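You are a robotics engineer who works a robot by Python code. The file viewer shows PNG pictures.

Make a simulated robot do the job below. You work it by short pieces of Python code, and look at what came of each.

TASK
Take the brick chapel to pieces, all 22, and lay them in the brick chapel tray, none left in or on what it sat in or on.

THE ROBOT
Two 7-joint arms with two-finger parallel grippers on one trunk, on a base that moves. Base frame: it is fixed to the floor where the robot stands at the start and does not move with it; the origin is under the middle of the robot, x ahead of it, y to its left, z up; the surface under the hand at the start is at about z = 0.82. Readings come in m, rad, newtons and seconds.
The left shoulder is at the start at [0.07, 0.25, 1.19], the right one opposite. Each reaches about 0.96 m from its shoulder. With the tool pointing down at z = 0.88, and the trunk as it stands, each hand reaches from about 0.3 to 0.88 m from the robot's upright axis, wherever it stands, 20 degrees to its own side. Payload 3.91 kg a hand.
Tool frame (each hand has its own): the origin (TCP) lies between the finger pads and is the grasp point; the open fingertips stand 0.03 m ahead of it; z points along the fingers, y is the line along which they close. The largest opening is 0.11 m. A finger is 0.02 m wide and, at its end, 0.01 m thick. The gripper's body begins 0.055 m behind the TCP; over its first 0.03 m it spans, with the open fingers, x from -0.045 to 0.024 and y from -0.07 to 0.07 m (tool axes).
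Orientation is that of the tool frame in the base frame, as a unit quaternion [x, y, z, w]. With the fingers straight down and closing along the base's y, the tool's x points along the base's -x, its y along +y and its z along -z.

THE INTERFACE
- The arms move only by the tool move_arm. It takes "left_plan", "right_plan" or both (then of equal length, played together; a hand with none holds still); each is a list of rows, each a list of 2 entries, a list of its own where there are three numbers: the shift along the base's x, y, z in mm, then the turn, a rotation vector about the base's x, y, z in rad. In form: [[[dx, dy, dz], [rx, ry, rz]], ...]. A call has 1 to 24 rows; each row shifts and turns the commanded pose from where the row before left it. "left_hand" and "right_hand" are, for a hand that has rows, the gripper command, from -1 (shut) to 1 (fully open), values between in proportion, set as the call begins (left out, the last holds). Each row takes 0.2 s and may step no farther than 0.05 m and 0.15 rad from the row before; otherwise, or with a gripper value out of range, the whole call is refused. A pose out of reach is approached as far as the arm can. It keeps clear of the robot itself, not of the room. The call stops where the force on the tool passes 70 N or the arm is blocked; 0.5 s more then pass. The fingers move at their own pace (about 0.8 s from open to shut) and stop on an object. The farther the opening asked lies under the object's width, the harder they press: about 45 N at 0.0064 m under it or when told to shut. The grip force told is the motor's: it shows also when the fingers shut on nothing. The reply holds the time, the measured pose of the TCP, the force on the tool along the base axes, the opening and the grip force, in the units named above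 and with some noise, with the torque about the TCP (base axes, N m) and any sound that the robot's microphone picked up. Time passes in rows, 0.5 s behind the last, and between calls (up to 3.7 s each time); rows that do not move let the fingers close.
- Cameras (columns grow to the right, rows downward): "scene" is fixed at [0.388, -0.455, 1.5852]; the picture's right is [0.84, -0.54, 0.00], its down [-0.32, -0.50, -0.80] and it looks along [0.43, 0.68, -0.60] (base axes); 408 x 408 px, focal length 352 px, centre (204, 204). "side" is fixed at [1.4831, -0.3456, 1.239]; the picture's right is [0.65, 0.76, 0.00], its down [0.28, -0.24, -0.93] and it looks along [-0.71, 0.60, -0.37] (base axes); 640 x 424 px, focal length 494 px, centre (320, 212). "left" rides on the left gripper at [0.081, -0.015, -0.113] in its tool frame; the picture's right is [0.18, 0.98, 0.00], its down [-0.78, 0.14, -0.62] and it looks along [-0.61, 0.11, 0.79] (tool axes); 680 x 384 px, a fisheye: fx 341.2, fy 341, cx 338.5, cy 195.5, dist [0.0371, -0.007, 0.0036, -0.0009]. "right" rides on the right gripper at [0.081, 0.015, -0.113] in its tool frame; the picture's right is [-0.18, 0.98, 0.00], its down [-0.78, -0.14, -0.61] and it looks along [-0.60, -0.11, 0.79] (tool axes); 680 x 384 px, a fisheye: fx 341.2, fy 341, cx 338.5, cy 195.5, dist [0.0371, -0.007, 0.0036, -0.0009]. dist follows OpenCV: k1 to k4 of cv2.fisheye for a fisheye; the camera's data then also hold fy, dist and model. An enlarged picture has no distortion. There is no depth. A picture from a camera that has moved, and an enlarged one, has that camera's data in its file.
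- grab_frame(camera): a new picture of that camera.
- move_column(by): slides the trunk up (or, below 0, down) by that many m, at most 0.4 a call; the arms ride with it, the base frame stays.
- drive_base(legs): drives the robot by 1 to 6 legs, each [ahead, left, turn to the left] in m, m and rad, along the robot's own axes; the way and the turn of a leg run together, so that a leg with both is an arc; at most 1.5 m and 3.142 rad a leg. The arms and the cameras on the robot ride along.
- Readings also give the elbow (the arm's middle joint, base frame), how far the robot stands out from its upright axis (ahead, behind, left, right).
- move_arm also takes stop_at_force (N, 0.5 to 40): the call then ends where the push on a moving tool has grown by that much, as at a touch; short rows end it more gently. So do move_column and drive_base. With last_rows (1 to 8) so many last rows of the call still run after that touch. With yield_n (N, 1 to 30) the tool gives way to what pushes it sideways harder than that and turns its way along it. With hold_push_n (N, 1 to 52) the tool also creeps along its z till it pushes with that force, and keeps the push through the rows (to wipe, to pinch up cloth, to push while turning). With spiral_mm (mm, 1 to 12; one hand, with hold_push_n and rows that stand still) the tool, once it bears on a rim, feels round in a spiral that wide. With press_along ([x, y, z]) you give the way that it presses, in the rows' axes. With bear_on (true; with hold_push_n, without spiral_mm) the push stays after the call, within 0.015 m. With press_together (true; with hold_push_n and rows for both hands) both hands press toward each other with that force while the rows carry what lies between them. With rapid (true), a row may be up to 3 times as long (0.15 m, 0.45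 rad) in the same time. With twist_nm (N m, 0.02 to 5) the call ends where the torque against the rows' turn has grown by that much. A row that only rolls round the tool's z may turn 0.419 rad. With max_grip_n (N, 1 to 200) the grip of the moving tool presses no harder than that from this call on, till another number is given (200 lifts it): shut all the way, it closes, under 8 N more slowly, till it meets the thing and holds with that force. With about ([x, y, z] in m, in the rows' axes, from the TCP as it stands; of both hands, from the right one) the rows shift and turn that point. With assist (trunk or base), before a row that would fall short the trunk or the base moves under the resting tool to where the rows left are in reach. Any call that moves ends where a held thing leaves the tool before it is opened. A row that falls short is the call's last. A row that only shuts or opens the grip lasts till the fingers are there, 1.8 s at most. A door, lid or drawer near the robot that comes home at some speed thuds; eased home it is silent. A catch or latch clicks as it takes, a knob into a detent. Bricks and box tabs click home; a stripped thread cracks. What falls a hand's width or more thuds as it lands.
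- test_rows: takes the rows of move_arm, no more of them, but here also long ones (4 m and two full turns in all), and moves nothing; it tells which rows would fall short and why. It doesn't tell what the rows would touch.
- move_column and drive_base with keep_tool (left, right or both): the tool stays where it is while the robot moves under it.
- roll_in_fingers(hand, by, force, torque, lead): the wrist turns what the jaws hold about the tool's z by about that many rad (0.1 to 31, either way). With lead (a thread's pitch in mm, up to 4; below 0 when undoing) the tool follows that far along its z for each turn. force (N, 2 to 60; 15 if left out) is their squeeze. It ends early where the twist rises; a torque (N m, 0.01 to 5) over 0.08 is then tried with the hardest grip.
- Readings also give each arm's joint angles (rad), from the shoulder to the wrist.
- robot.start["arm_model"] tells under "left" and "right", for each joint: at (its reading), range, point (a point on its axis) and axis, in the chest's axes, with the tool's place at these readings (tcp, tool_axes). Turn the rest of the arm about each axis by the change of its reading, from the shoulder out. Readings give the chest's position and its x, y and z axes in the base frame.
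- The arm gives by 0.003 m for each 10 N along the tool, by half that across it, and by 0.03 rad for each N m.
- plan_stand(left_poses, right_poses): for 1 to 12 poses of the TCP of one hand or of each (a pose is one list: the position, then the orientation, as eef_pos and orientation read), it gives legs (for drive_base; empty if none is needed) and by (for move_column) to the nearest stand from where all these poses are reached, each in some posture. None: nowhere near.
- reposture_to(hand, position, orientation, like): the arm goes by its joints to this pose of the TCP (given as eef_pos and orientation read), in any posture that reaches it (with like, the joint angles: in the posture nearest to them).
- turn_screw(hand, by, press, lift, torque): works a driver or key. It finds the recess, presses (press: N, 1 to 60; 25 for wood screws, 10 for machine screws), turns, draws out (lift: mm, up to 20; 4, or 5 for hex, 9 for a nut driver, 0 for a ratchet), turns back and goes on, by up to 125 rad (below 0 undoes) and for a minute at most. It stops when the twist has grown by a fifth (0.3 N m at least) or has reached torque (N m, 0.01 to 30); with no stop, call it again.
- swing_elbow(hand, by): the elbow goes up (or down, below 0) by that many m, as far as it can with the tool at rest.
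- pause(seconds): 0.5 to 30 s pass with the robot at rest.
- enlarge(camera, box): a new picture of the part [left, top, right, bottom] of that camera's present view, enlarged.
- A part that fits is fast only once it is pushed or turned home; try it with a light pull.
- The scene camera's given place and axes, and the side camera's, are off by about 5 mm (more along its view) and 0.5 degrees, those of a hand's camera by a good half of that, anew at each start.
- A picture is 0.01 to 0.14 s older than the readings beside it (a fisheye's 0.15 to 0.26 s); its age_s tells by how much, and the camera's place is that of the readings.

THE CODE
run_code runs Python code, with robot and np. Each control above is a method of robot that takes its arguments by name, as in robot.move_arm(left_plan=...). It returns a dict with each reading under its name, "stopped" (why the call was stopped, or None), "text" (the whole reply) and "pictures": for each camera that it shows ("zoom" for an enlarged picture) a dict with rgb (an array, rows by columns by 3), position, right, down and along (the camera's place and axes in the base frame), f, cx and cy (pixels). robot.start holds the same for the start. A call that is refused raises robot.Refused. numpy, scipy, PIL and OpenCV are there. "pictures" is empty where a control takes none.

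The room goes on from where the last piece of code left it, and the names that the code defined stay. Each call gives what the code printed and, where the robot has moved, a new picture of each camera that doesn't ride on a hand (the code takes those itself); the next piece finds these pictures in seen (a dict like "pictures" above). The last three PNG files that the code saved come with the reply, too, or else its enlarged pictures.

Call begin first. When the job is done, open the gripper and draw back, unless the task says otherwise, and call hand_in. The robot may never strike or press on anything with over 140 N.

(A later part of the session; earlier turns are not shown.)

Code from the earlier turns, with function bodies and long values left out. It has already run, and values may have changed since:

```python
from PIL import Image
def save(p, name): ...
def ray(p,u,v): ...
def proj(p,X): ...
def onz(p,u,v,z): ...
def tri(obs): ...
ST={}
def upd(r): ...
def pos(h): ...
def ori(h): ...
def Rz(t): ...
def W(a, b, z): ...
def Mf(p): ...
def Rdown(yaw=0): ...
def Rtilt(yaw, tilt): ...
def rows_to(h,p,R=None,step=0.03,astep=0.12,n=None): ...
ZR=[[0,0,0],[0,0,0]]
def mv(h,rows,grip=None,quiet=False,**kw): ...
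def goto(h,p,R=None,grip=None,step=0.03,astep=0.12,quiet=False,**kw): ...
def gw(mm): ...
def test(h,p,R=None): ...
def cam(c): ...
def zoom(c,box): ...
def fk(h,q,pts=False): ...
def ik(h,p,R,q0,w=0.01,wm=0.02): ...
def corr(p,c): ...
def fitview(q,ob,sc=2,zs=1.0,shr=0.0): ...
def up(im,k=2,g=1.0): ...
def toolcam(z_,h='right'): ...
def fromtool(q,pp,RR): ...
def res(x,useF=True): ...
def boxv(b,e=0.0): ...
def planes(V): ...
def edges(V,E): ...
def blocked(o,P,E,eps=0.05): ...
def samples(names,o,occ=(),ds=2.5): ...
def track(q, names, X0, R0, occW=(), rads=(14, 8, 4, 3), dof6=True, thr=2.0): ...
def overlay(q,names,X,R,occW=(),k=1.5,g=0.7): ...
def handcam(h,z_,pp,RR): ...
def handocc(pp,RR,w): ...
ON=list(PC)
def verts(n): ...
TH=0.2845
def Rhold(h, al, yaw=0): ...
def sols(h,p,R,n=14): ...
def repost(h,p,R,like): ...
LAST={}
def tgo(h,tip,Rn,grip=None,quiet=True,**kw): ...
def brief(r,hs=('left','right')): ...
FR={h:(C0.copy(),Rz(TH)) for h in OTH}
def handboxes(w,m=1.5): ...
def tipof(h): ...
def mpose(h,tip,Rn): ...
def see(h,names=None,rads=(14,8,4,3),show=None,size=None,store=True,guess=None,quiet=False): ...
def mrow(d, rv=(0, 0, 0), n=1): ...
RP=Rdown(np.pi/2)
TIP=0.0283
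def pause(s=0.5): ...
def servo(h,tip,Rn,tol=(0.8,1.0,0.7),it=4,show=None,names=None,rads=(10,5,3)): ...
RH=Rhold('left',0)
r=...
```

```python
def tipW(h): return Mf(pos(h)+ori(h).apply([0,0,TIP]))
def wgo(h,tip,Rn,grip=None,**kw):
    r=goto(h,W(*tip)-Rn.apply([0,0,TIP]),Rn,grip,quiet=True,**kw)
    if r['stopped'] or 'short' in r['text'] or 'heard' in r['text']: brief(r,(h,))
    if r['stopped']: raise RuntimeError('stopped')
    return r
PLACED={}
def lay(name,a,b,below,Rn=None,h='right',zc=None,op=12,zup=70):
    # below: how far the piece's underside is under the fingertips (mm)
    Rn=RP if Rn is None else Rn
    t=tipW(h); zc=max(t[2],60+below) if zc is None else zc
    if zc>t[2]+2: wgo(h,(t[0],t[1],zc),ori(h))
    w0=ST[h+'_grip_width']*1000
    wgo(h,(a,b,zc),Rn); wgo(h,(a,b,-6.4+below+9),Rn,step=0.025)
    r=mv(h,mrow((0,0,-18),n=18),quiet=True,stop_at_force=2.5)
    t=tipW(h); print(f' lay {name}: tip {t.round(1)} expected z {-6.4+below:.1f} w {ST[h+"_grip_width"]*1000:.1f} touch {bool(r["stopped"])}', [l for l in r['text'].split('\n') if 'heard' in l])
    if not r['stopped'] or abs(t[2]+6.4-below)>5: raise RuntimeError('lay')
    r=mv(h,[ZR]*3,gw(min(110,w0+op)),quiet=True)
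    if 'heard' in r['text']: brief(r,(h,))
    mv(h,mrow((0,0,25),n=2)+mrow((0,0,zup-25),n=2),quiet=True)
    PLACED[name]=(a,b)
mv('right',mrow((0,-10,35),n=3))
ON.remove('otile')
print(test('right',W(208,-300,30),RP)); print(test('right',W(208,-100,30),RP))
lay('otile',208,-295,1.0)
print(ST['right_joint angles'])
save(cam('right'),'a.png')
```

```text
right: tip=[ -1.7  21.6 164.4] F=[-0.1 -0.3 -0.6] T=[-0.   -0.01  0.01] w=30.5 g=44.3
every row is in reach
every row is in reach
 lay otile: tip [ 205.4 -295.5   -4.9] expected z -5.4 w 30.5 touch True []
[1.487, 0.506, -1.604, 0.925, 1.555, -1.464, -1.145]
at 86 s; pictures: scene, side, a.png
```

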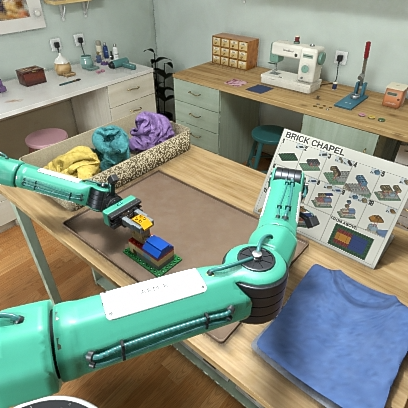

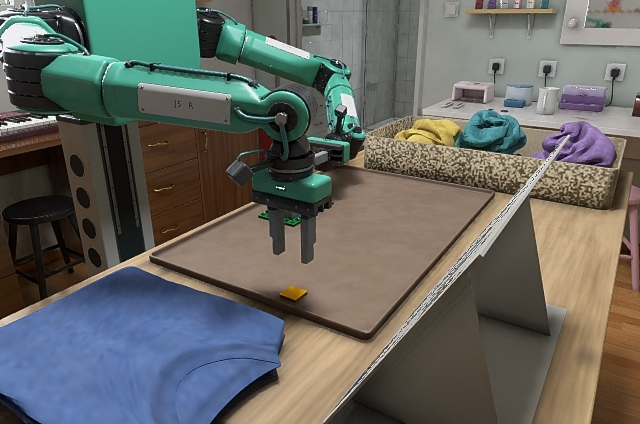

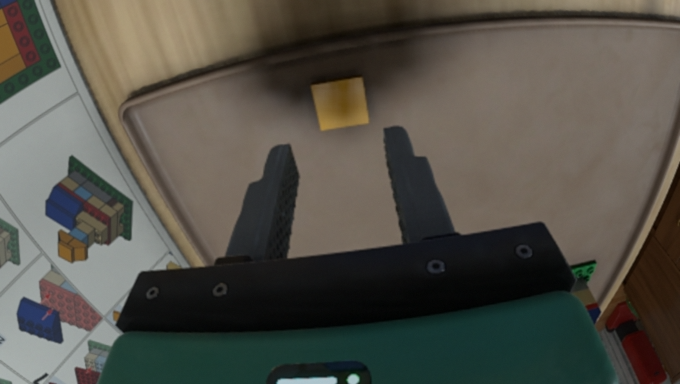

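```python
def grip(h,mm=None,n=4):
    r=mv(h,[ZR]*n,-1 if mm is None else gw(mm),quiet=True)
    if mm is None or r['stopped'] or 'heard' in r['text']: brief(r,(h,))
    return r
def pull(h='right',step=2.0,nmax=14,fmax=50,d=(0,0,1),after=3):
    fs=[]; popped=False
    for i in range(nmax):
        r=mv(h,mrow(np.array(d,float)*step),quiet=True); f=-r[h+'_contact_force'][2]; fs.append(round(f,1))
        if 'heard' in r['text'] or r['stopped']: popped='pop' in r['text']; break
        if f>fmax: break
    print(' pull forces',fs); brief(r)
    if popped and after:
        r=mv(h,mrow(np.array(d,float)*after*2,n=2),quiet=True); brief(r,(h,))
    return popped
def sidez(name='b.png',box=(255,130,355,230)): save(zoom('side',box),name)
grip('left',50)
tgo('left',(0,20,89),RH,stop_at_force=6)
servo('left',(0,20,89),RH,tol=(0.8,2,1))
grip('left')
wgo('right',(100,-120,170),RP); tgo('right',(0,18,140),RP,gw(46))
servo('right',(0,18,140),RP,tol=(1.2,1.5,2))
tgo('right',(0,18,106),RP,stop_at_force=5)
servo('right',(0,18,106),RP,tol=(0.8,1.5,1),show='a.png')
grip('right')
print(pull())
sidez()
```

```text
servo left: tip [-0.6 20.6 88.4] ea [ 0.004 -0.001  0.003] it 1 model [-0.8 -0.3 -1.9] rot [ 0.    -0.005  0.008] inl 114/170
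 left: tip=[-0.2 20.1 88.4] F=[ 1.1 -0.2  0.1] T=[-0.02 -0.02  0.02] w=31.2 g=45.3
 servo right: tip [  1.   18.1 139.4] ea [-0.004  0.005 -0.002] it 1 model [-1.   1.7  0.6] rot [-0.004 -0.006  0.007] inl 278/370
 servo right: tip [ -0.7  17.8 106.1] ea [ 0.    -0.     0.008] it 1 model [-0.   2.1 -2.1] rot [-0.001 -0.003  0.008] inl 469/525
 right: tip=[ -0.4  17.5 106. ] F=[-0.5 -1.2 -0.1] T=[-0.04  0.    0.02] w=30.7 g=44.6
 pull forces [4.6, -0.3]
 left: tip=[ 0.1 21.7 89.2] F=[ 0.7  0.1 -0.7] T=[-0.05  0.02  0.04] w=31.2 g=44.6
 right: tip=[ -1.6  17.  114.1] F=[ 0.4 -1.1  0.3] T=[-0.02  0.02  0.05] w=30.7 g=45.0
  >> heard: pop
 right: tip=[ -0.9  17.  118.7] F=[-0.1 -0.6  0.3] T=[0.02 0.01 0.  ] w=30.7 g=44.8
True
at 104 s; pictures: scene, side, a.png, b.png
```

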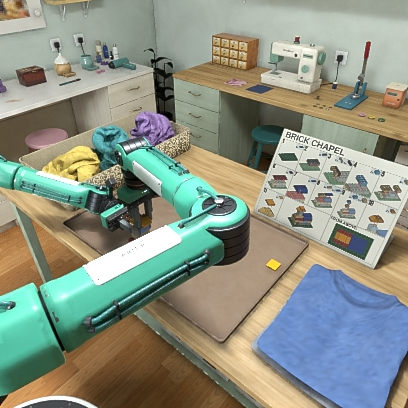

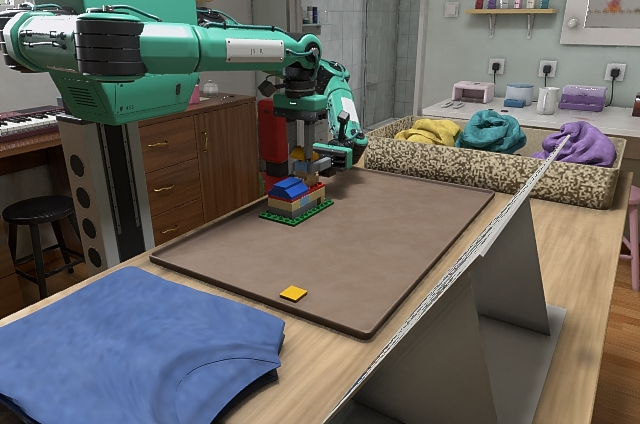

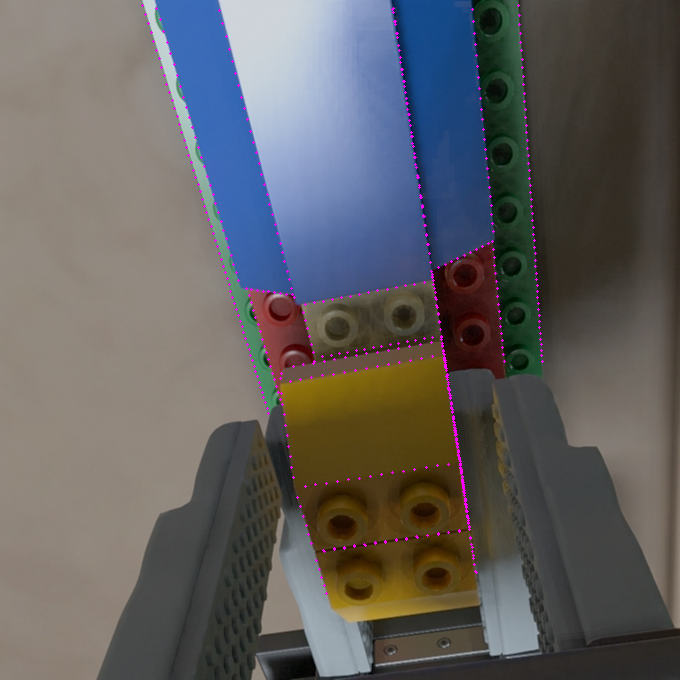

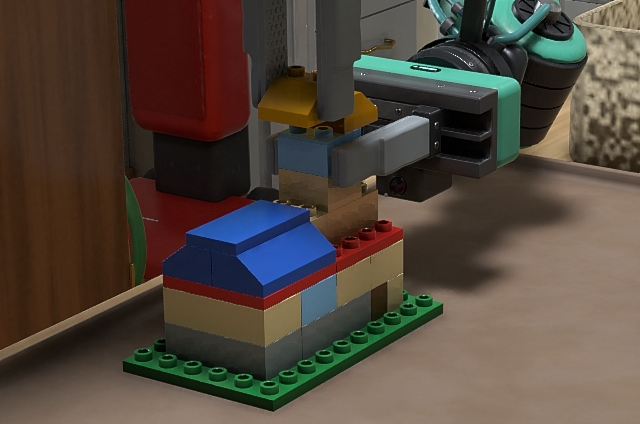

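```python
mv('right',mrow((0,-15,25),n=2),quiet=True); ON.remove('osR')
lay('osR',208,-247,3.6)
def take(tip,Rn,op,hover=32,via=170,tol=(0.8,1.5,1),show=None,h='right',dopull=True,**kw):
    t=tipW(h)
    tip=np.array(tip,float); hv=tip+[0,0,hover]
    if np.linalg.norm(t[:2]-tip[:2])>120:
        tw=Mf(mpose(h,hv,Rn)[0]); mid=(t+tw)/2; wgo(h,(mid[0],mid[1],max(t[2],hv[2]+10)),Rn,gw(op))
    r=tgo(h,hv,Rn,gw(op))
    if r['stopped']: raise RuntimeError('stopped')
    servo(h,hv,Rn,tol=(1.2,1.5,2.5) if tol[0]<tol[1] else (1.5,1.2,2.5))
    r=tgo(h,tip+[0,0,0.5],Rn,stop_at_force=5)
    if r['stopped']: raise RuntimeError('stopped')
    servo(h,tip,Rn,tol=tol,show=show)
    grip(h)
    if dopull: return pull(h,**kw)
ok=take((0,46,106),RP,46)
sidez()
```

```text
lay osR: tip [ 207.5 -242.5   -1.9] expected z -2.8 w 30.7 touch True []
 servo right: tip [  0.2  45.6 138.2] ea [ 0.002  0.006 -0.002] it 1 model [-0.1  2.4 -0.3] rot [-0.    -0.008  0.01 ] inl 271/325
 servo right: tip [ -0.6  45.2 106.3] ea [-0.002 -0.003 -0.003] it 1 model [-2.   1.5  0.4] rot [-0.001 -0.006  0.009] inl 278/341
 right: tip=[ -0.4  45.5 106.3] F=[ 3.1 -0.7  0. ] T=[-0.02 -0.09  0.05] w=30.6 g=45.0
 pull forces [4.3, -0.3]
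 left: tip=[-1.1 22.2 88.3] F=[-1.5 -0.7  1.1] T=[ 0.01 -0.06 -0.02] w=31.2 g=45.1
 right: tip=[ -0.7  46.  111.5] F=[-0.1 -0.2  0.3] T=[0.01 0.02 0.  ] w=30.6 g=44.8
  >> heard: pop
 right: tip=[  1.1  46.  118.1] F=[-0.3  0.7 -0.2] T=[-0.02 -0.   -0.02] w=30.6 g=44.5
at 127 s; pictures: scene, side, b.png
```

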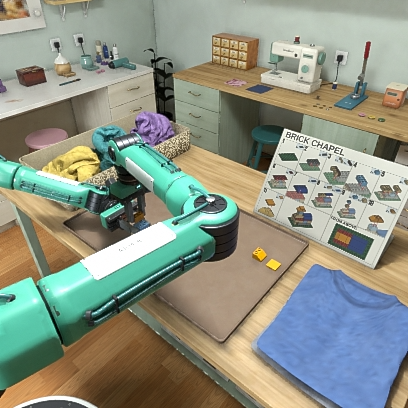

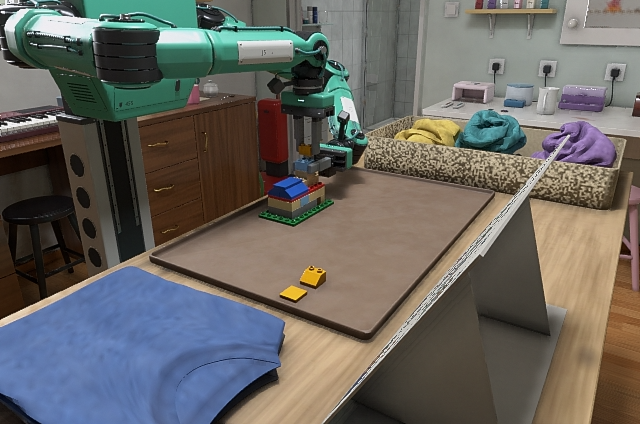

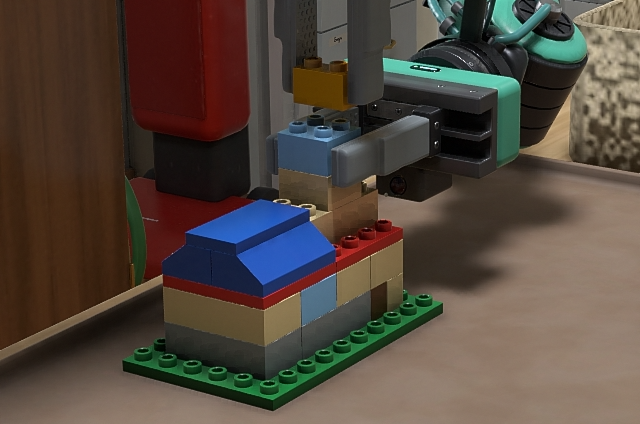

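```python
mv('right',mrow((0,-15,20),n=2),quiet=True); ON.remove('osL')
lay('osL',208,-198,3.9)
grip('left',50)
tgo('left',(0,20,70),RH,stop_at_force=6)
servo('left',(0,20,70),RH,tol=(0.8,2,1))
grip('left')
ok=take((0,32,87),RP,46)
sidez()
```

```text
lay osL: tip [ 208.3 -199.2   -2.1] expected z -2.5 w 30.6 touch True []
 servo left: tip [ 0.1 19.3 70. ] ea [ 0.001 -0.001  0.003] it 0 model [-1.2  1.7 -2.2] rot [ 0.006 -0.004  0.009] inl 69/112
 left: tip=[ 0.2 19.7 70. ] F=[-1.3  0.8 -0.3] T=[0.12 0.02 0.  ] w=31.2 g=45.0
 servo right: tip [ -0.5  32.7 119.6] ea [-0.002  0.001  0.002] it 2 model [-0.3  2.3 -0. ] rot [ 0.003 -0.006  0.007] inl 293/335
 servo right: tip [ 0.2 32.1 87.4] ea [-0.002  0.001  0.002] it 0 model [-0.1  2.9  0.1] rot [ 0.004 -0.006  0.007] inl 262/315
 right: tip=[ 0.2 32.1 87.4] F=[-1.7  0.7 -1. ] T=[0.03 0.03 0.03] w=30.5 g=44.8
 pull forces [1.1, 5.9, 7.8, 10.2, 0.9]
 left: tip=[ 0.6 20.5 71.4] F=[0.6 0.2 1. ] T=[ 0.08 -0.02  0.08] w=31.2 g=44.7
 right: tip=[ 1.6 31.1 97.5] F=[ 1.  -0.1 -0.9] T=[-0.04  0.02  0.02] w=30.5 g=44.4
  >> heard: pop
 right: tip=[  0.5  31.5 102.5] F=[-0.5 -0.7  0.4] T=[-0.01 -0.01  0.01] w=30.5 g=45.6
at 154 s; pictures: scene, side, b.png
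```

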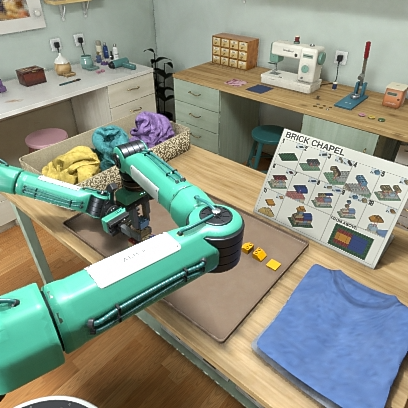

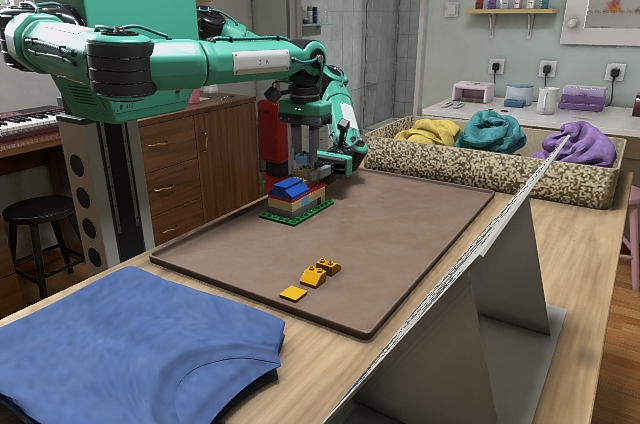

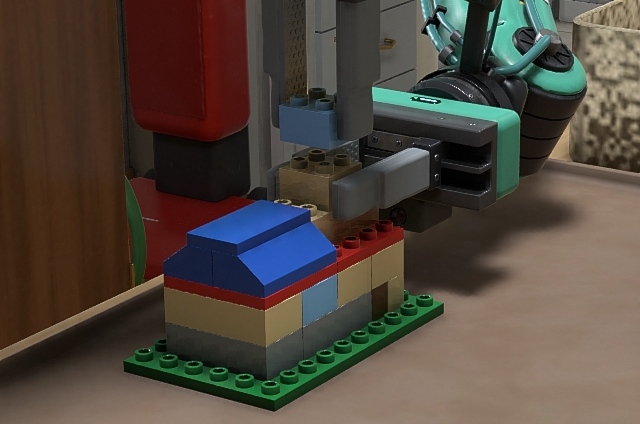

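```python
mv('right',mrow((0,-15,25),n=2),quiet=True); ON.remove('lbT')
lay('lbT',208,-150,4.2)
grip('left',84)
RH=Rhold('left',12)
tgo('left',(0,60,62),RH,stop_at_force=6)
servo('left',(0,60,62),RH,tol=(1.5,3,3))
tgo('left',(0,30,39),RH,stop_at_force=6)
servo('left',(0,30,39),RH,tol=(1,3,1.5))
tgo('left',(0,-3,32),RH,stop_at_force=5)
pause(); see('left',show='a.png',store=False)
sidez(box=(255,130,385,230))
print(ST['left_joint angles'],Mf(ST['left_elbow']).round(0))
```

```text
lay lbT: tip [ 209.1 -151.    -2.4] expected z -2.2 w 30.5 touch True []
 servo left: tip [-0.6 59.  61.8] ea [0.    0.005 0.003] it 1 model [-0.2  1.4 -1.7] rot [-0.005 -0.004  0.013] inl 357/474
 servo left: tip [-0.2 30.7 38.7] ea [0.    0.004 0.003] it 0 model [-0.8  1.7 -2.5] rot [-0.006 -0.004  0.009] inl 311/408
 see left: model at [-0.   1.6 -2.3] rot [-0.004 -0.005  0.008] tip [-0.4 -2.4 31.9] {'n': 249, 'good': 245, 'inl': 199, 'med': 0.52}
[1.143, 0.686, -1.695, 1.578, -0.157, 0.581, -1.948] [-215.  487.  223.]
at 173 s; pictures: scene, side, a.png, b.png
```

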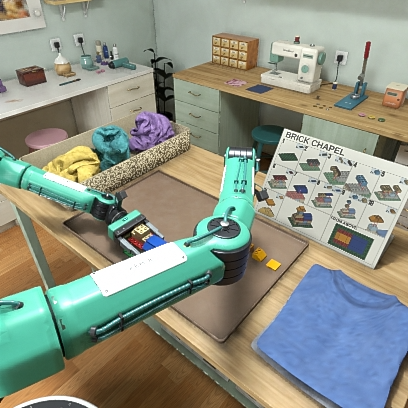

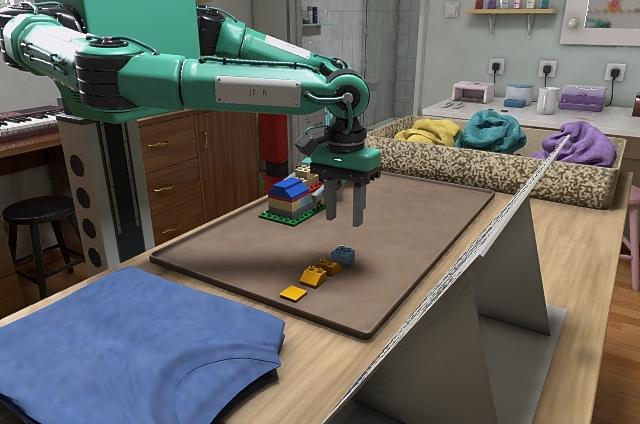

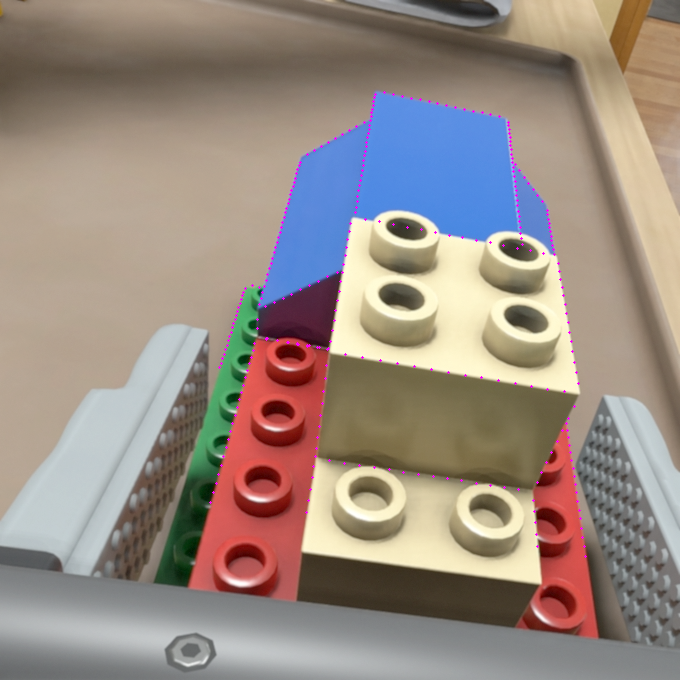

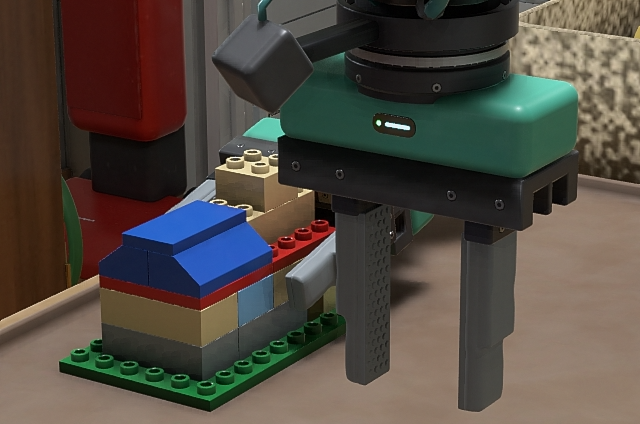

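```python
grip('left')
wgo('right',(170,-140,130),RP)
ok=take((0,31,68),RP,44)
sidez()
```

```text
left: tip=[ 0.4 -2.3 32.3] F=[-0.7  0.1 -0.4] T=[-0.11  0.05  0.03] w=63.4 g=45.7
 servo right: tip [  0.2  32.5 101.4] ea [0.007 0.002 0.007] it 0 model [-0.1  1.7  0.2] rot [ 0.002 -0.004  0.015] inl 221/258
 servo right: tip [ 0.8 30.5 68.6] ea [-0.003 -0.    -0.002] it 1 model [-0.2  2.7 -0.1] rot [ 0.01  -0.006  0.015] inl 183/243
 right: tip=[ 0.3 30.4 68.6] F=[-1.7 -0.9 -0.4] T=[0.06 0.05 0.  ] w=30.5 g=45.2
 pull forces [3.7, 5.0, 9.4, 9.2]
 left: tip=[-0.2 -3.9 36.4] F=[0.1 0.7 7. ] T=[0.11 0.05 0.02] w=63.4 g=44.6
 right: tip=[-0.4 30.5 71.4] F=[-0.1 -0.7 -9.2] T=[-0.06  0.03 -0.05] w=30.5 g=45.1
  >> heard: pop
 right: tip=[ 0.8 30.3 81.2] F=[-0.9  0.5 -0.2] T=[-0.01 -0.01  0.02] w=30.5 g=45.1
at 187 s; pictures: scene, side, b.png
```

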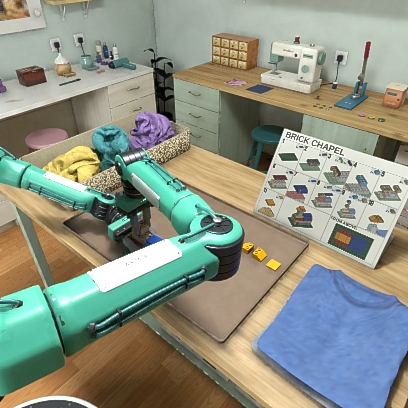

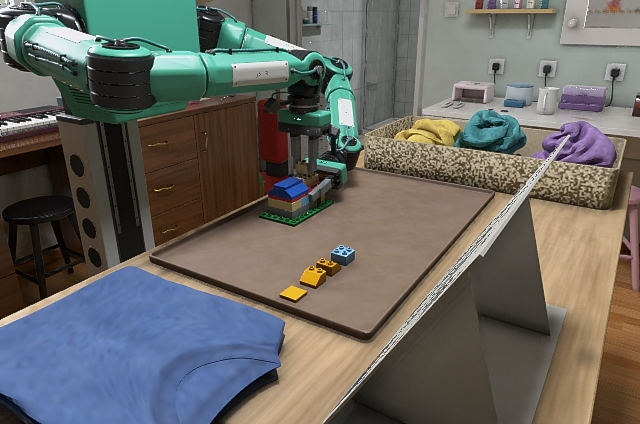

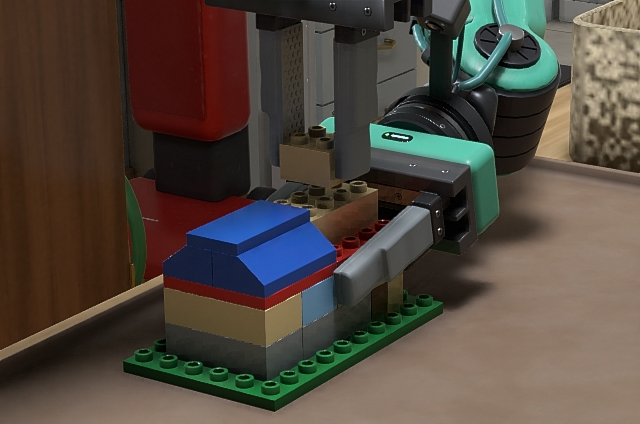

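```python
mv('right',mrow((0,-15,25),n=2),quiet=True); ON.remove('tan22')
lay('tan22',208,-102,4.6)
wgo('right',(160,-100,110),RP)
ok=take((0,30,53),RP,42,step=2.5)
sidez()
```

```text
lay tan22: tip [ 206.  -100.4   -1.6] expected z -1.8 w 30.5 touch True []
 servo right: tip [-0.3 30.4 84.5] ea [ 0.001  0.004 -0.008] it 1 model [-0.5  1.7  0.2] rot [ 0.011 -0.005  0.011] inl 199/225
 servo right: tip [ 0.7 30.6 53.7] ea [-0.002 -0.006  0.   ] it 1 model [-0.2  2.9  1.6] rot [ 0.008 -0.005  0.012] inl 181/205
 right: tip=[-0.4 28.7 52.3] F=[-1.8  0.8 -0.3] T=[ 0.   -0.03  0.01] w=30.4 g=44.8
 pull forces [2.9, 7.1, 13.1, 16.1, -0.6]
 left: tip=[ 0.3 -0.9 33.5] F=[1.4 0.1 0.6] T=[ 0.17 -0.14 -0.1 ] w=63.4 g=45.2
 right: tip=[ 1.1 28.8 64.2] F=[-0.8  0.5  0.6] T=[-0.01  0.01 -0.01] w=30.4 g=44.6
  >> heard: pop
 right: tip=[ 2.2 29.2 71.7] F=[-0.3 -0.3  0.3] T=[-0.02 -0.01  0.01] w=30.4 g=44.8
at 212 s; pictures: scene, side, b.png
```

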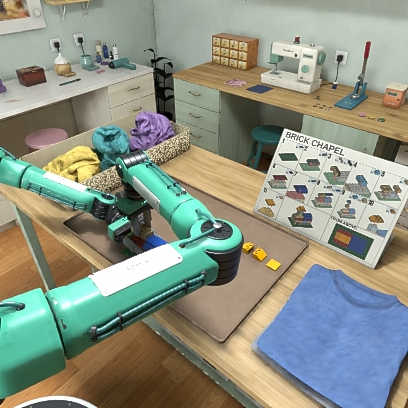

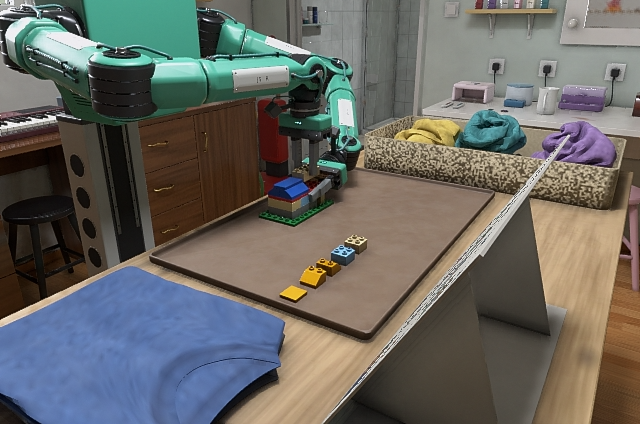

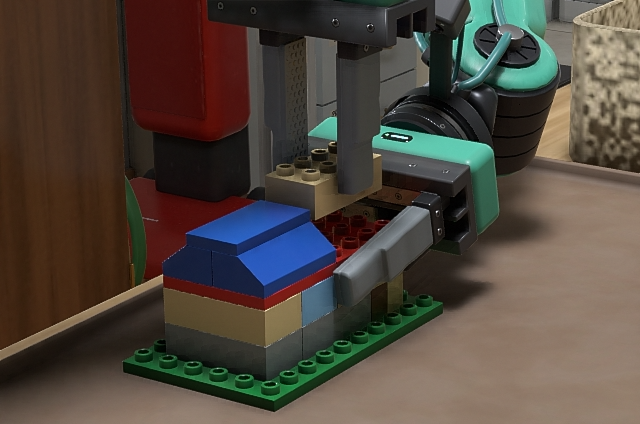

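```python
mv('right',mrow((0,0,12))+mrow((0,-15,15)),quiet=True); ON.remove('tanT')
lay('tanT',145,-280,8.0)
wgo('right',(130,-230,110),RP)
ok=take((0,-27,65),RP,44,step=2.5,tol=(0.8,1.5,0.5),show='a.png')
sidez()
```

```text
lay tanT: tip [ 143.4 -280.8    2.4] expected z 1.6 w 30.4 touch True []
 servo right: tip [  0.6 -28.5  96.8] ea [ 0.    -0.003  0.001] it 1 model [-0.7  1.4 -0.2] rot [ 0.003 -0.005  0.013] inl 496/538
 servo right: tip [ -0.6 -26.2  65.1] ea [-0.003 -0.     0.001] it 2 model [-1.1  1.9 -1. ] rot [ 0.    -0.005  0.013] inl 502/533
 right: tip=[ -0.6 -26.6  65.6] F=[ 1.6 -0.   0.4] T=[-0.04 -0.04  0.05] w=30.5 g=44.8
 pull forces [2.6, 7.4, 9.9, 11.5]
 left: tip=[-0.9 -3.2 37.2] F=[-4.3 -2.  10.8] T=[-0.42 -0.09 -0.2 ] w=63.4 g=45.1
 right: tip=[ -1.  -27.5  71.8] F=[  4.    1.1 -11.5] T=[-0.04 -0.12 -0.06] w=30.5 g=45.0
  >> heard: pop
 right: tip=[ -2.7 -28.   80.7] F=[-0.6 -0.9 -0.5] T=[ 0.01 -0.03  0.  ] w=30.5 g=45.3
at 237 s; pictures: scene, side, a.png, b.png
```

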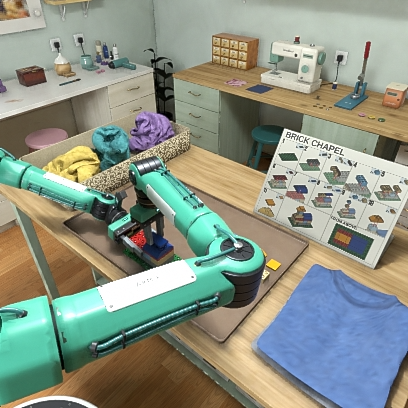

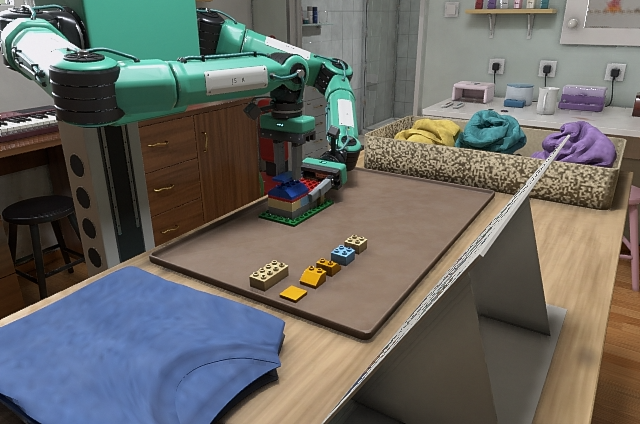

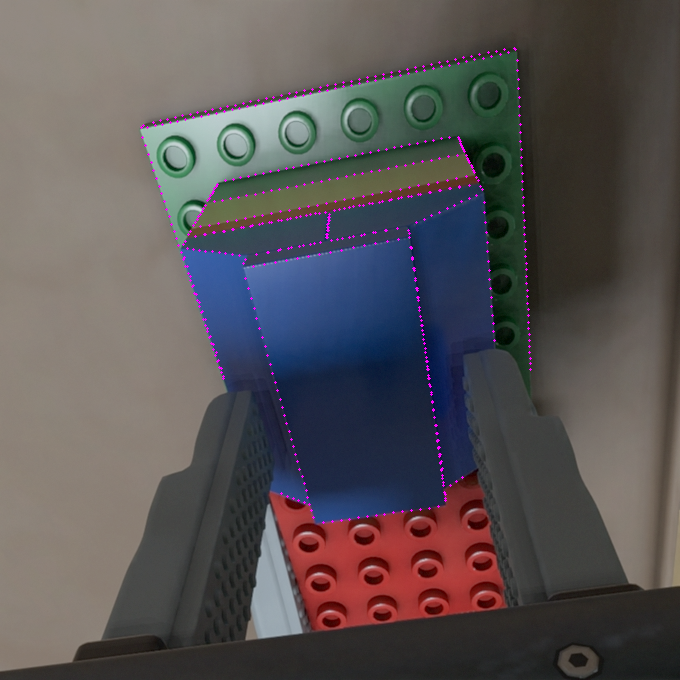

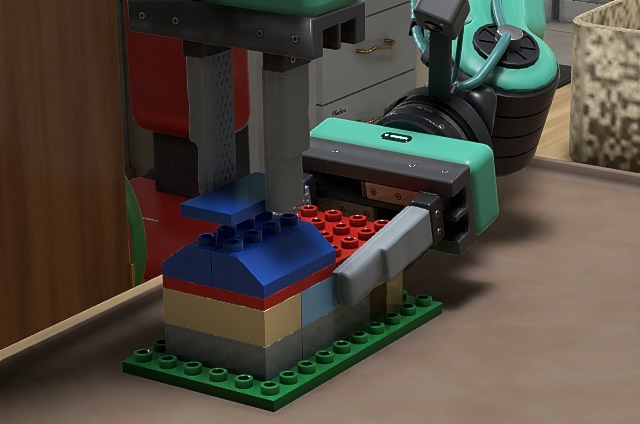

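```python
mv('right',mrow((0,0,12))+mrow((0,-15,15)),quiet=True); ON.remove('btile')
lay('btile',145,-202,1.1)
R0=Rdown(0)
wgo('right',(90,-160,110),Rdown(0.8))
ok=take((-14,-32,51.5),R0,78,step=2.5,tol=(1.2,0.8,0.8),show='a.png')
sidez()
```

```text
lay btile: tip [ 145.3 -201.4   -4. ] expected z -5.3 w 30.5 touch True []
 servo right: tip [-14.4 -32.7  84.2] ea [-0.002  0.002 -0.001] it 1 model [ 0.5  0.8 -0.5] rot [-0.003  0.001  0.014] inl 449/518
 servo right: tip [-14.5 -32.3  50.8] ea [ 0.002  0.    -0.   ] it 1 model [-0.1  0.9 -0.4] rot [-0.004  0.002  0.012] inl 403/451
 right: tip=[-14.1 -32.4  50.9] F=[-0.6  0.7 -0.2] T=[-0.07 -0.1  -0.1 ] w=62.3 g=45.3
 pull forces [2.8, 8.9, 10.1, 12.5, 15.6]
 left: tip=[-1.1 -2.8 39.6] F=[-2.1  1.  13.2] T=[-0.72  0.17 -0.05] w=63.4 g=44.9
 right: tip=[-15.  -32.2  58.1] F=[  2.8  -2.  -15.6] T=[-0.15 -0.03 -0.14] w=62.3 g=44.9
  >> heard: pop
 right: tip=[-14.5 -32.   68.3] F=[1.3 0.1 0.1] T=[-0.01 -0.05  0.01] w=62.3 g=45.0
at 263 s; pictures: scene, side, a.png, b.png
```

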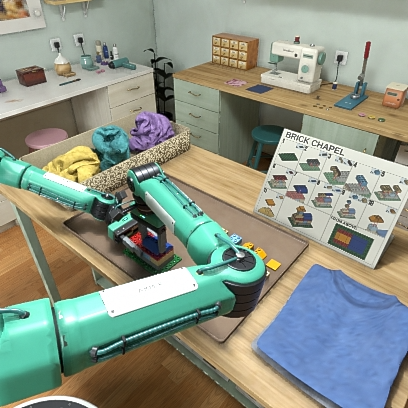

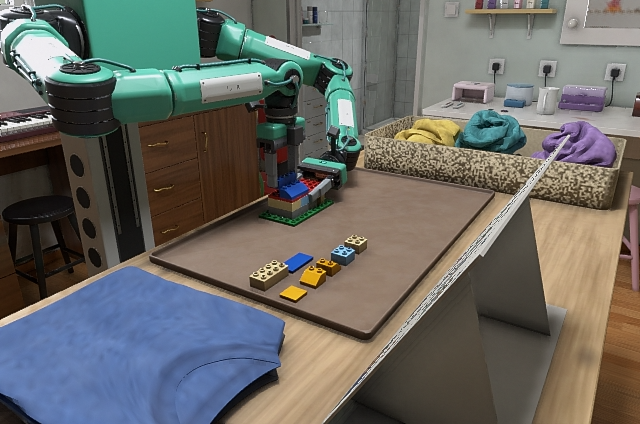

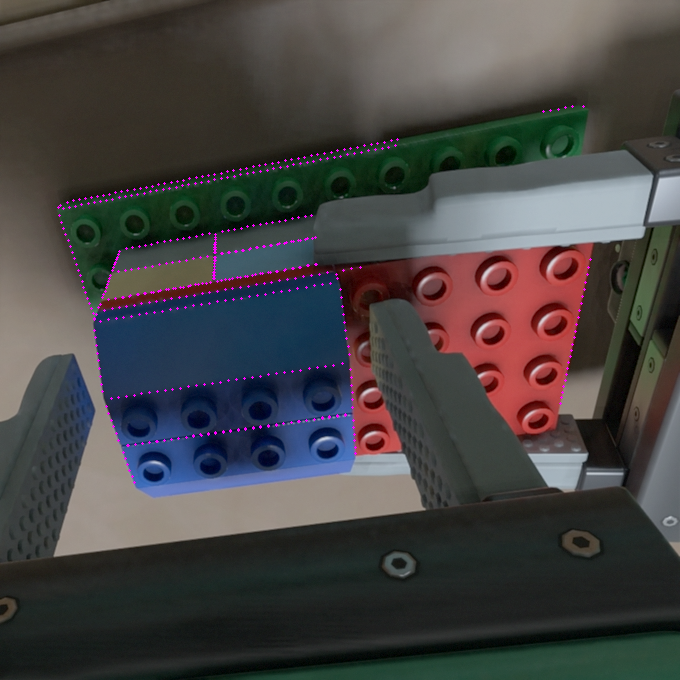

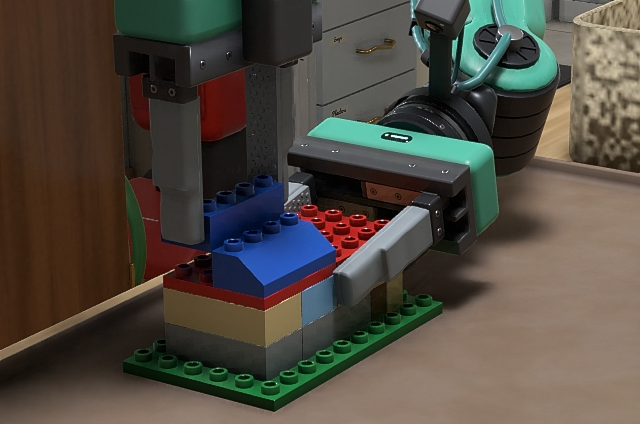

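```python
mv('right',mrow((0,0,15))+mrow((0,-15,15)),quiet=True); ON.remove('slopeN')
lay('slopeN',68,-295,6.1)
wgo('right',(60,-200,110),Rdown(0.8))
ok=take((14,-32,51.5),R0,78,step=2.5,tol=(1.2,0.8,0.8))
sidez()
```

```text
lay slopeN: tip [  67.5 -296.    -0.2] expected z -0.3 w 62.3 touch True []
 servo right: tip [ 14.5 -32.2  83.4] ea [-0.005  0.003  0.003] it 1 model [-2.   0.8  0.9] rot [-0.007  0.     0.014] inl 408/492
 servo right: tip [ 13.3 -32.1  51.8] ea [-0.001  0.004 -0.006] it 0 model [-1.1  0.8  0.7] rot [-0.01  -0.001  0.012] inl 412/480
 right: tip=[ 13.2 -31.8  51.8] F=[ 0.6 -2.7  0.5] T=[-0.03  0.02  0.04] w=62.3 g=44.8
 pull forces [1.1, 4.4, 8.8, 12.3, 13.8, 15.3]
 left: tip=[-0.4 -3.1 40.9] F=[-2.   0.5 15.1] T=[-0.77 -0.24 -0.02] w=63.4 g=45.2
 right: tip=[ 13.4 -32.2  57.7] F=[  0.8  -0.2 -15.3] T=[-0.15 -0.13 -0.06] w=62.3 g=45.3
  >> heard: pop
 right: tip=[ 13.5 -30.1  69.7] F=[ 0.2  0.4 -0.2] T=[ 0.04 -0.    0.02] w=62.3 g=45.2
at 290 s; pictures: scene, side, b.png
```

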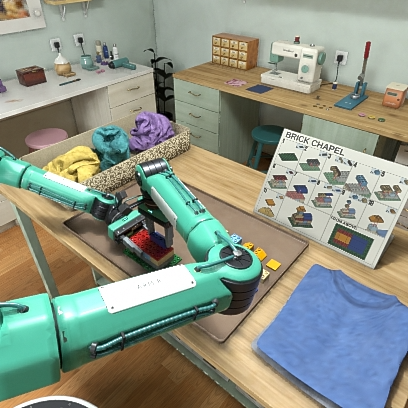

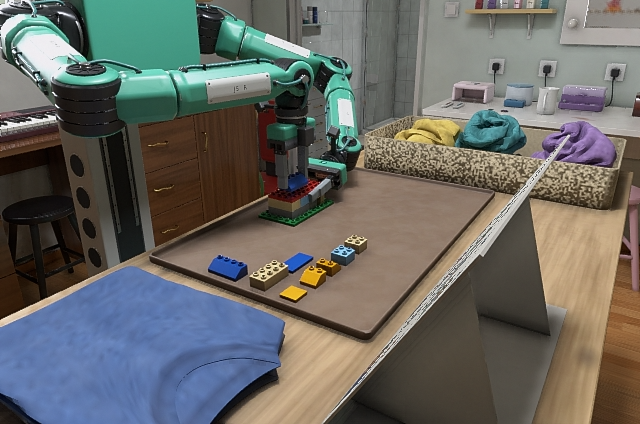

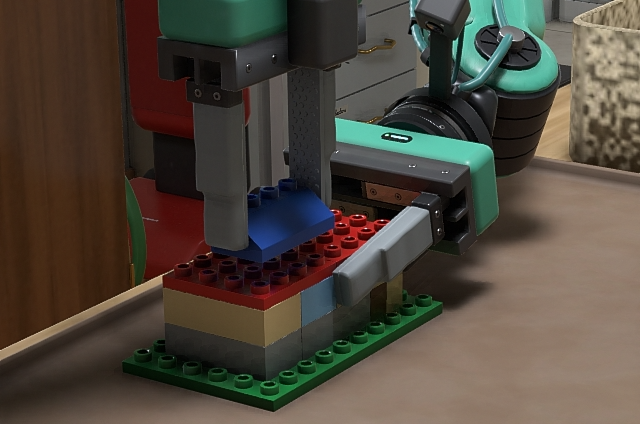

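```python
mv('right',mrow((0,0,15))+mrow((0,-15,15)),quiet=True); ON.remove('slopeF')
lay('slopeF',68,-248,7.0)
grip('left',82)
RH=Rhold('left',17.5)
tgo('left',(0,29,26),RH,stop_at_force=5)
servo('left',(0,29,26),RH,tol=(0.8,1.2,1.5))
r=tgo('left',(0,29,16),RH,stop_at_force=4)
servo('left',(0,29,15.5),RH,tol=(0.8,1.2,0.6),show='a.png')
wgo('right',(40,-150,110),RP)
sidez(box=(270,150,380,230))
```

```text
lay slopeF: tip [  67.7 -247.9    3.8] expected z 0.6 w 62.3 touch True []
 servo left: tip [-0.2 28.9 25.8] ea [0.001 0.001 0.   ] it 1 model [-0.4  1.7 -1.7] rot [ 0.001 -0.001  0.012] inl 202/280
 servo left: tip [ 0.3 28.5 15.4] ea [ 0.001  0.001 -0.   ] it 1 model [ 0.2  0.3 -2.6] rot [ 0.001 -0.002  0.012] inl 225/330
at 309 s; pictures: scene, side, a.png, b.png
```

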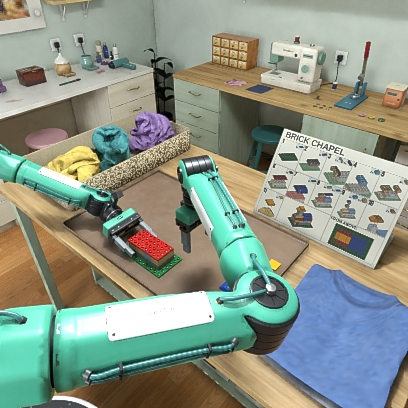

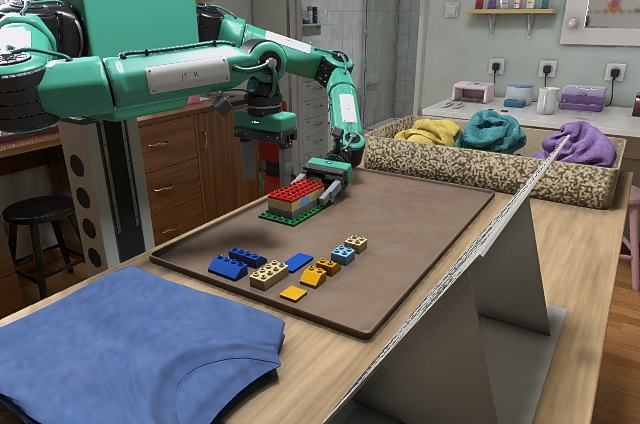

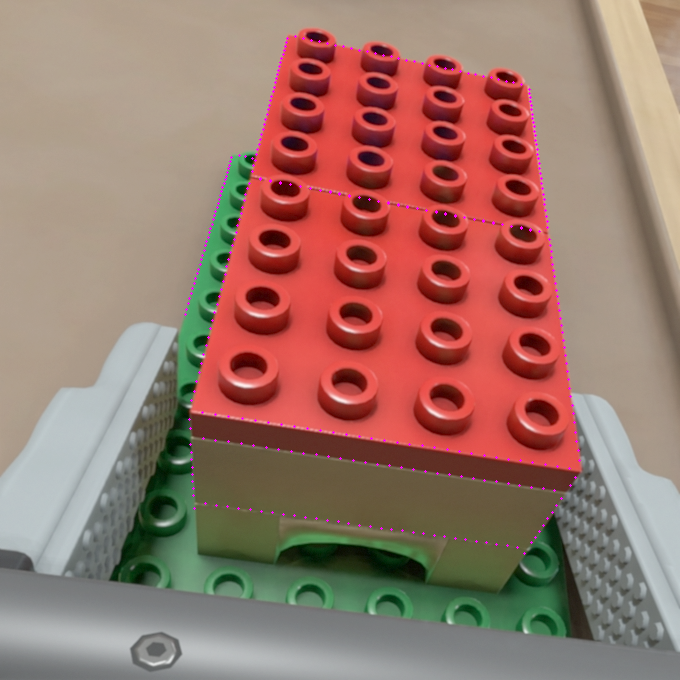

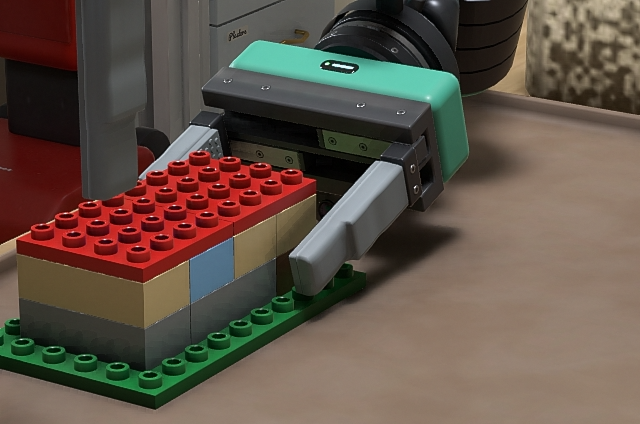

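```python
grip('left')
take((0,45,39.3),RP,76,tol=(0.8,1.5,0.5),show='a.png',dopull=False)
sidez('c.png',box=(270,150,380,230))
ok=pull(step=2.5,fmax=42)
sidez(box=(270,150,380,230))
```

```text
left: tip=[ 0.2 28.8 15.6] F=[-0.5  0.6  0.9] T=[ 0.01  0.06 -0.05] w=63.3 g=44.5
 servo right: tip [ 0.1 45.4 71.3] ea [-0.001 -0.002 -0.002] it 2 model [-1.   1.8 -0.3] rot [ 0.    -0.006  0.015] inl 155/188
 servo right: tip [ 0.6 44.5 38.8] ea [ 0.002 -0.004 -0.001] it 1 model [-0.3  1.9 -1.5] rot [ 0.001 -0.004  0.011] inl 157/195
 right: tip=[ 0.4 44.8 38.8] F=[-1.4 -0.6  0.3] T=[-0.02 -0.03  0.03] w=62.6 g=44.4
 pull forces [4.6, 8.2, 12.0, 14.6, 19.5, 20.8, 24.6]
 left: tip=[-1.5 28.6 26.4] F=[-4.1  0.1 23.5] T=[-0.29  0.07  0.06] w=63.3 g=45.1
 right: tip=[-0.6 43.7 50. ] F=[  3.6  -0.5 -24.6] T=[ 0.06 -0.19 -0.11] w=62.6 g=44.8
  >> heard: pop
 right: tip=[-2.  43.4 62.8] F=[0.9 0.2 0.7] T=[0.04 0.01 0.03] w=62.6 g=44.5
  >> heard: pop
at 326 s; pictures: scene, side, a.png, c.png, b.png
```

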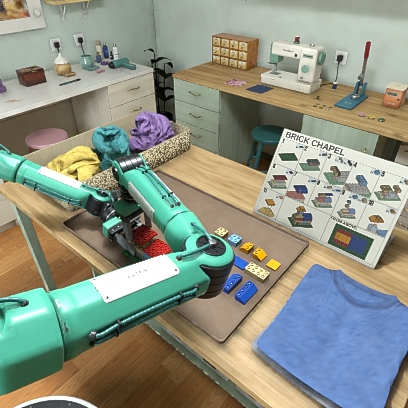

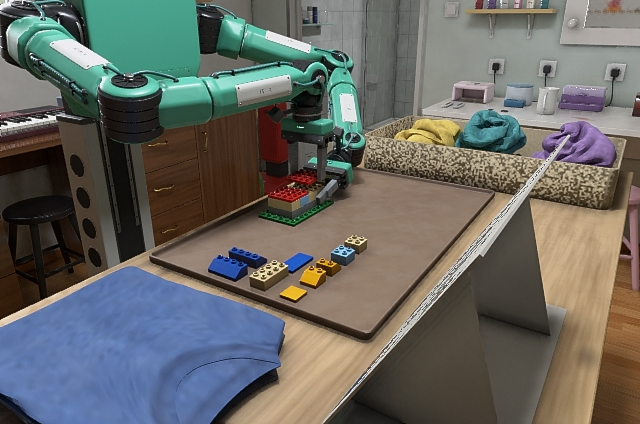

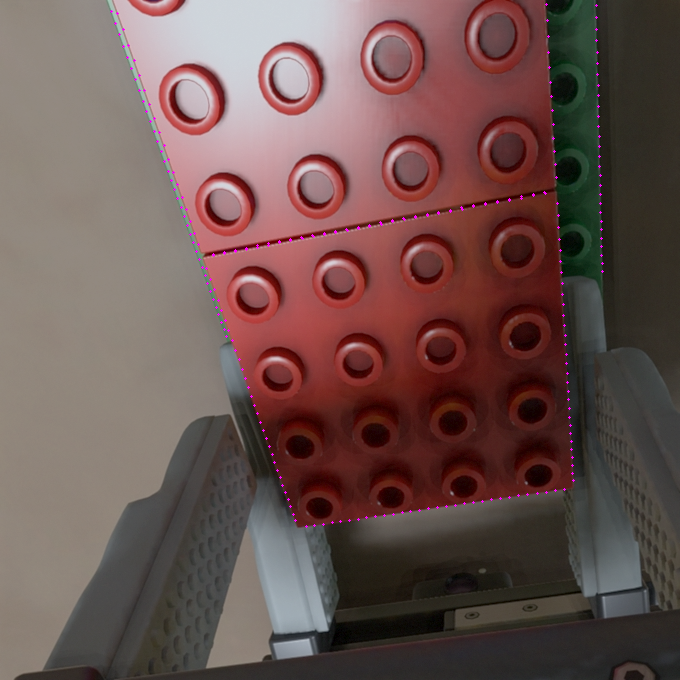

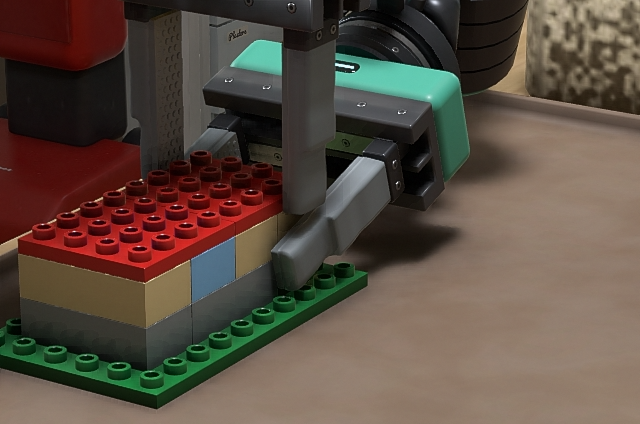

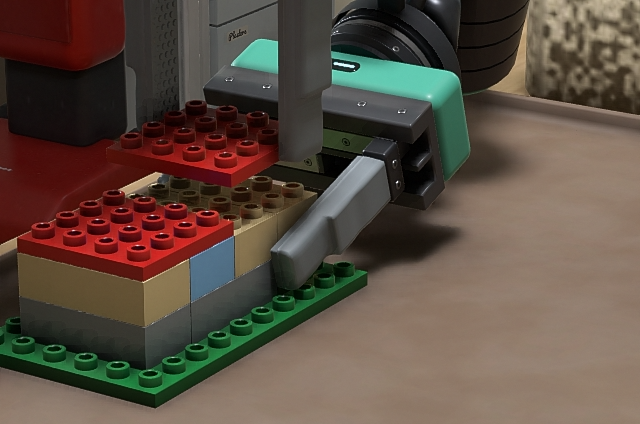

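```python
mv('right',mrow((0,0,15))+mrow((0,-15,15)),quiet=True); ON.remove('redB')
lay('redB',-18,-268,0.5)
grip('left',108)
RH=Rhold('left',25)
tgo('left',(0,40,25),RH,stop_at_force=5)
servo('left',(0,40,22),RH,tol=(0.8,1.5,2))
r=tgo('left',(0,40,8),RH,stop_at_force=4)
servo('left',(0,40,7),RH,tol=(0.8,1.5,1.5))
r=mv('left',mrow((0,0,-8),n=16),stop_at_force=2.5)
pause(); see('left',show='a.png')
sidez(box=(270,150,380,230))
```

```text
lay redB: tip [ -18.  -266.7   -4.3] expected z -5.9 w 62.6 touch True []
 servo left: tip [ 0.1 39.7 22.4] ea [ 0.004 -0.005 -0.001] it 2 model [-1.5  0.3 -0.5] rot [-0.003 -0.003  0.011] inl 325/409
 servo left: tip [ 0.5 40.1  7.5] ea [ 0.01   0.002 -0.001] it 2 model [-1.7  1.4 -0.9] rot [-0.006 -0.002  0.012] inl 293/406
 left: tip=[ 1.2 40.3  3.1] F=[0.7 0.5 0.4] T=[ 0.01 -0.05  0.  ] w=107.7 g=0.2
  STOPPED: stopped in row 9 (left hand): the force on the tool changed by as much as was asked; the commanded pose now lies on the row's line, as far along as the tool got
  >> stopped in row 9 (left hand): the force on the tool changed by as much as was asked; the commanded pose now lies on the row's line, as far along as the tool got
 see left: model at [-1.7  1.3 -1.6] rot [-0.005 -0.002  0.014] tip [ 1.3 40.4  3.8] {'n': 412, 'good': 399, 'inl': 284, 'med': 0.62}
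at 349 s; pictures: scene, side, a.png, b.png
```

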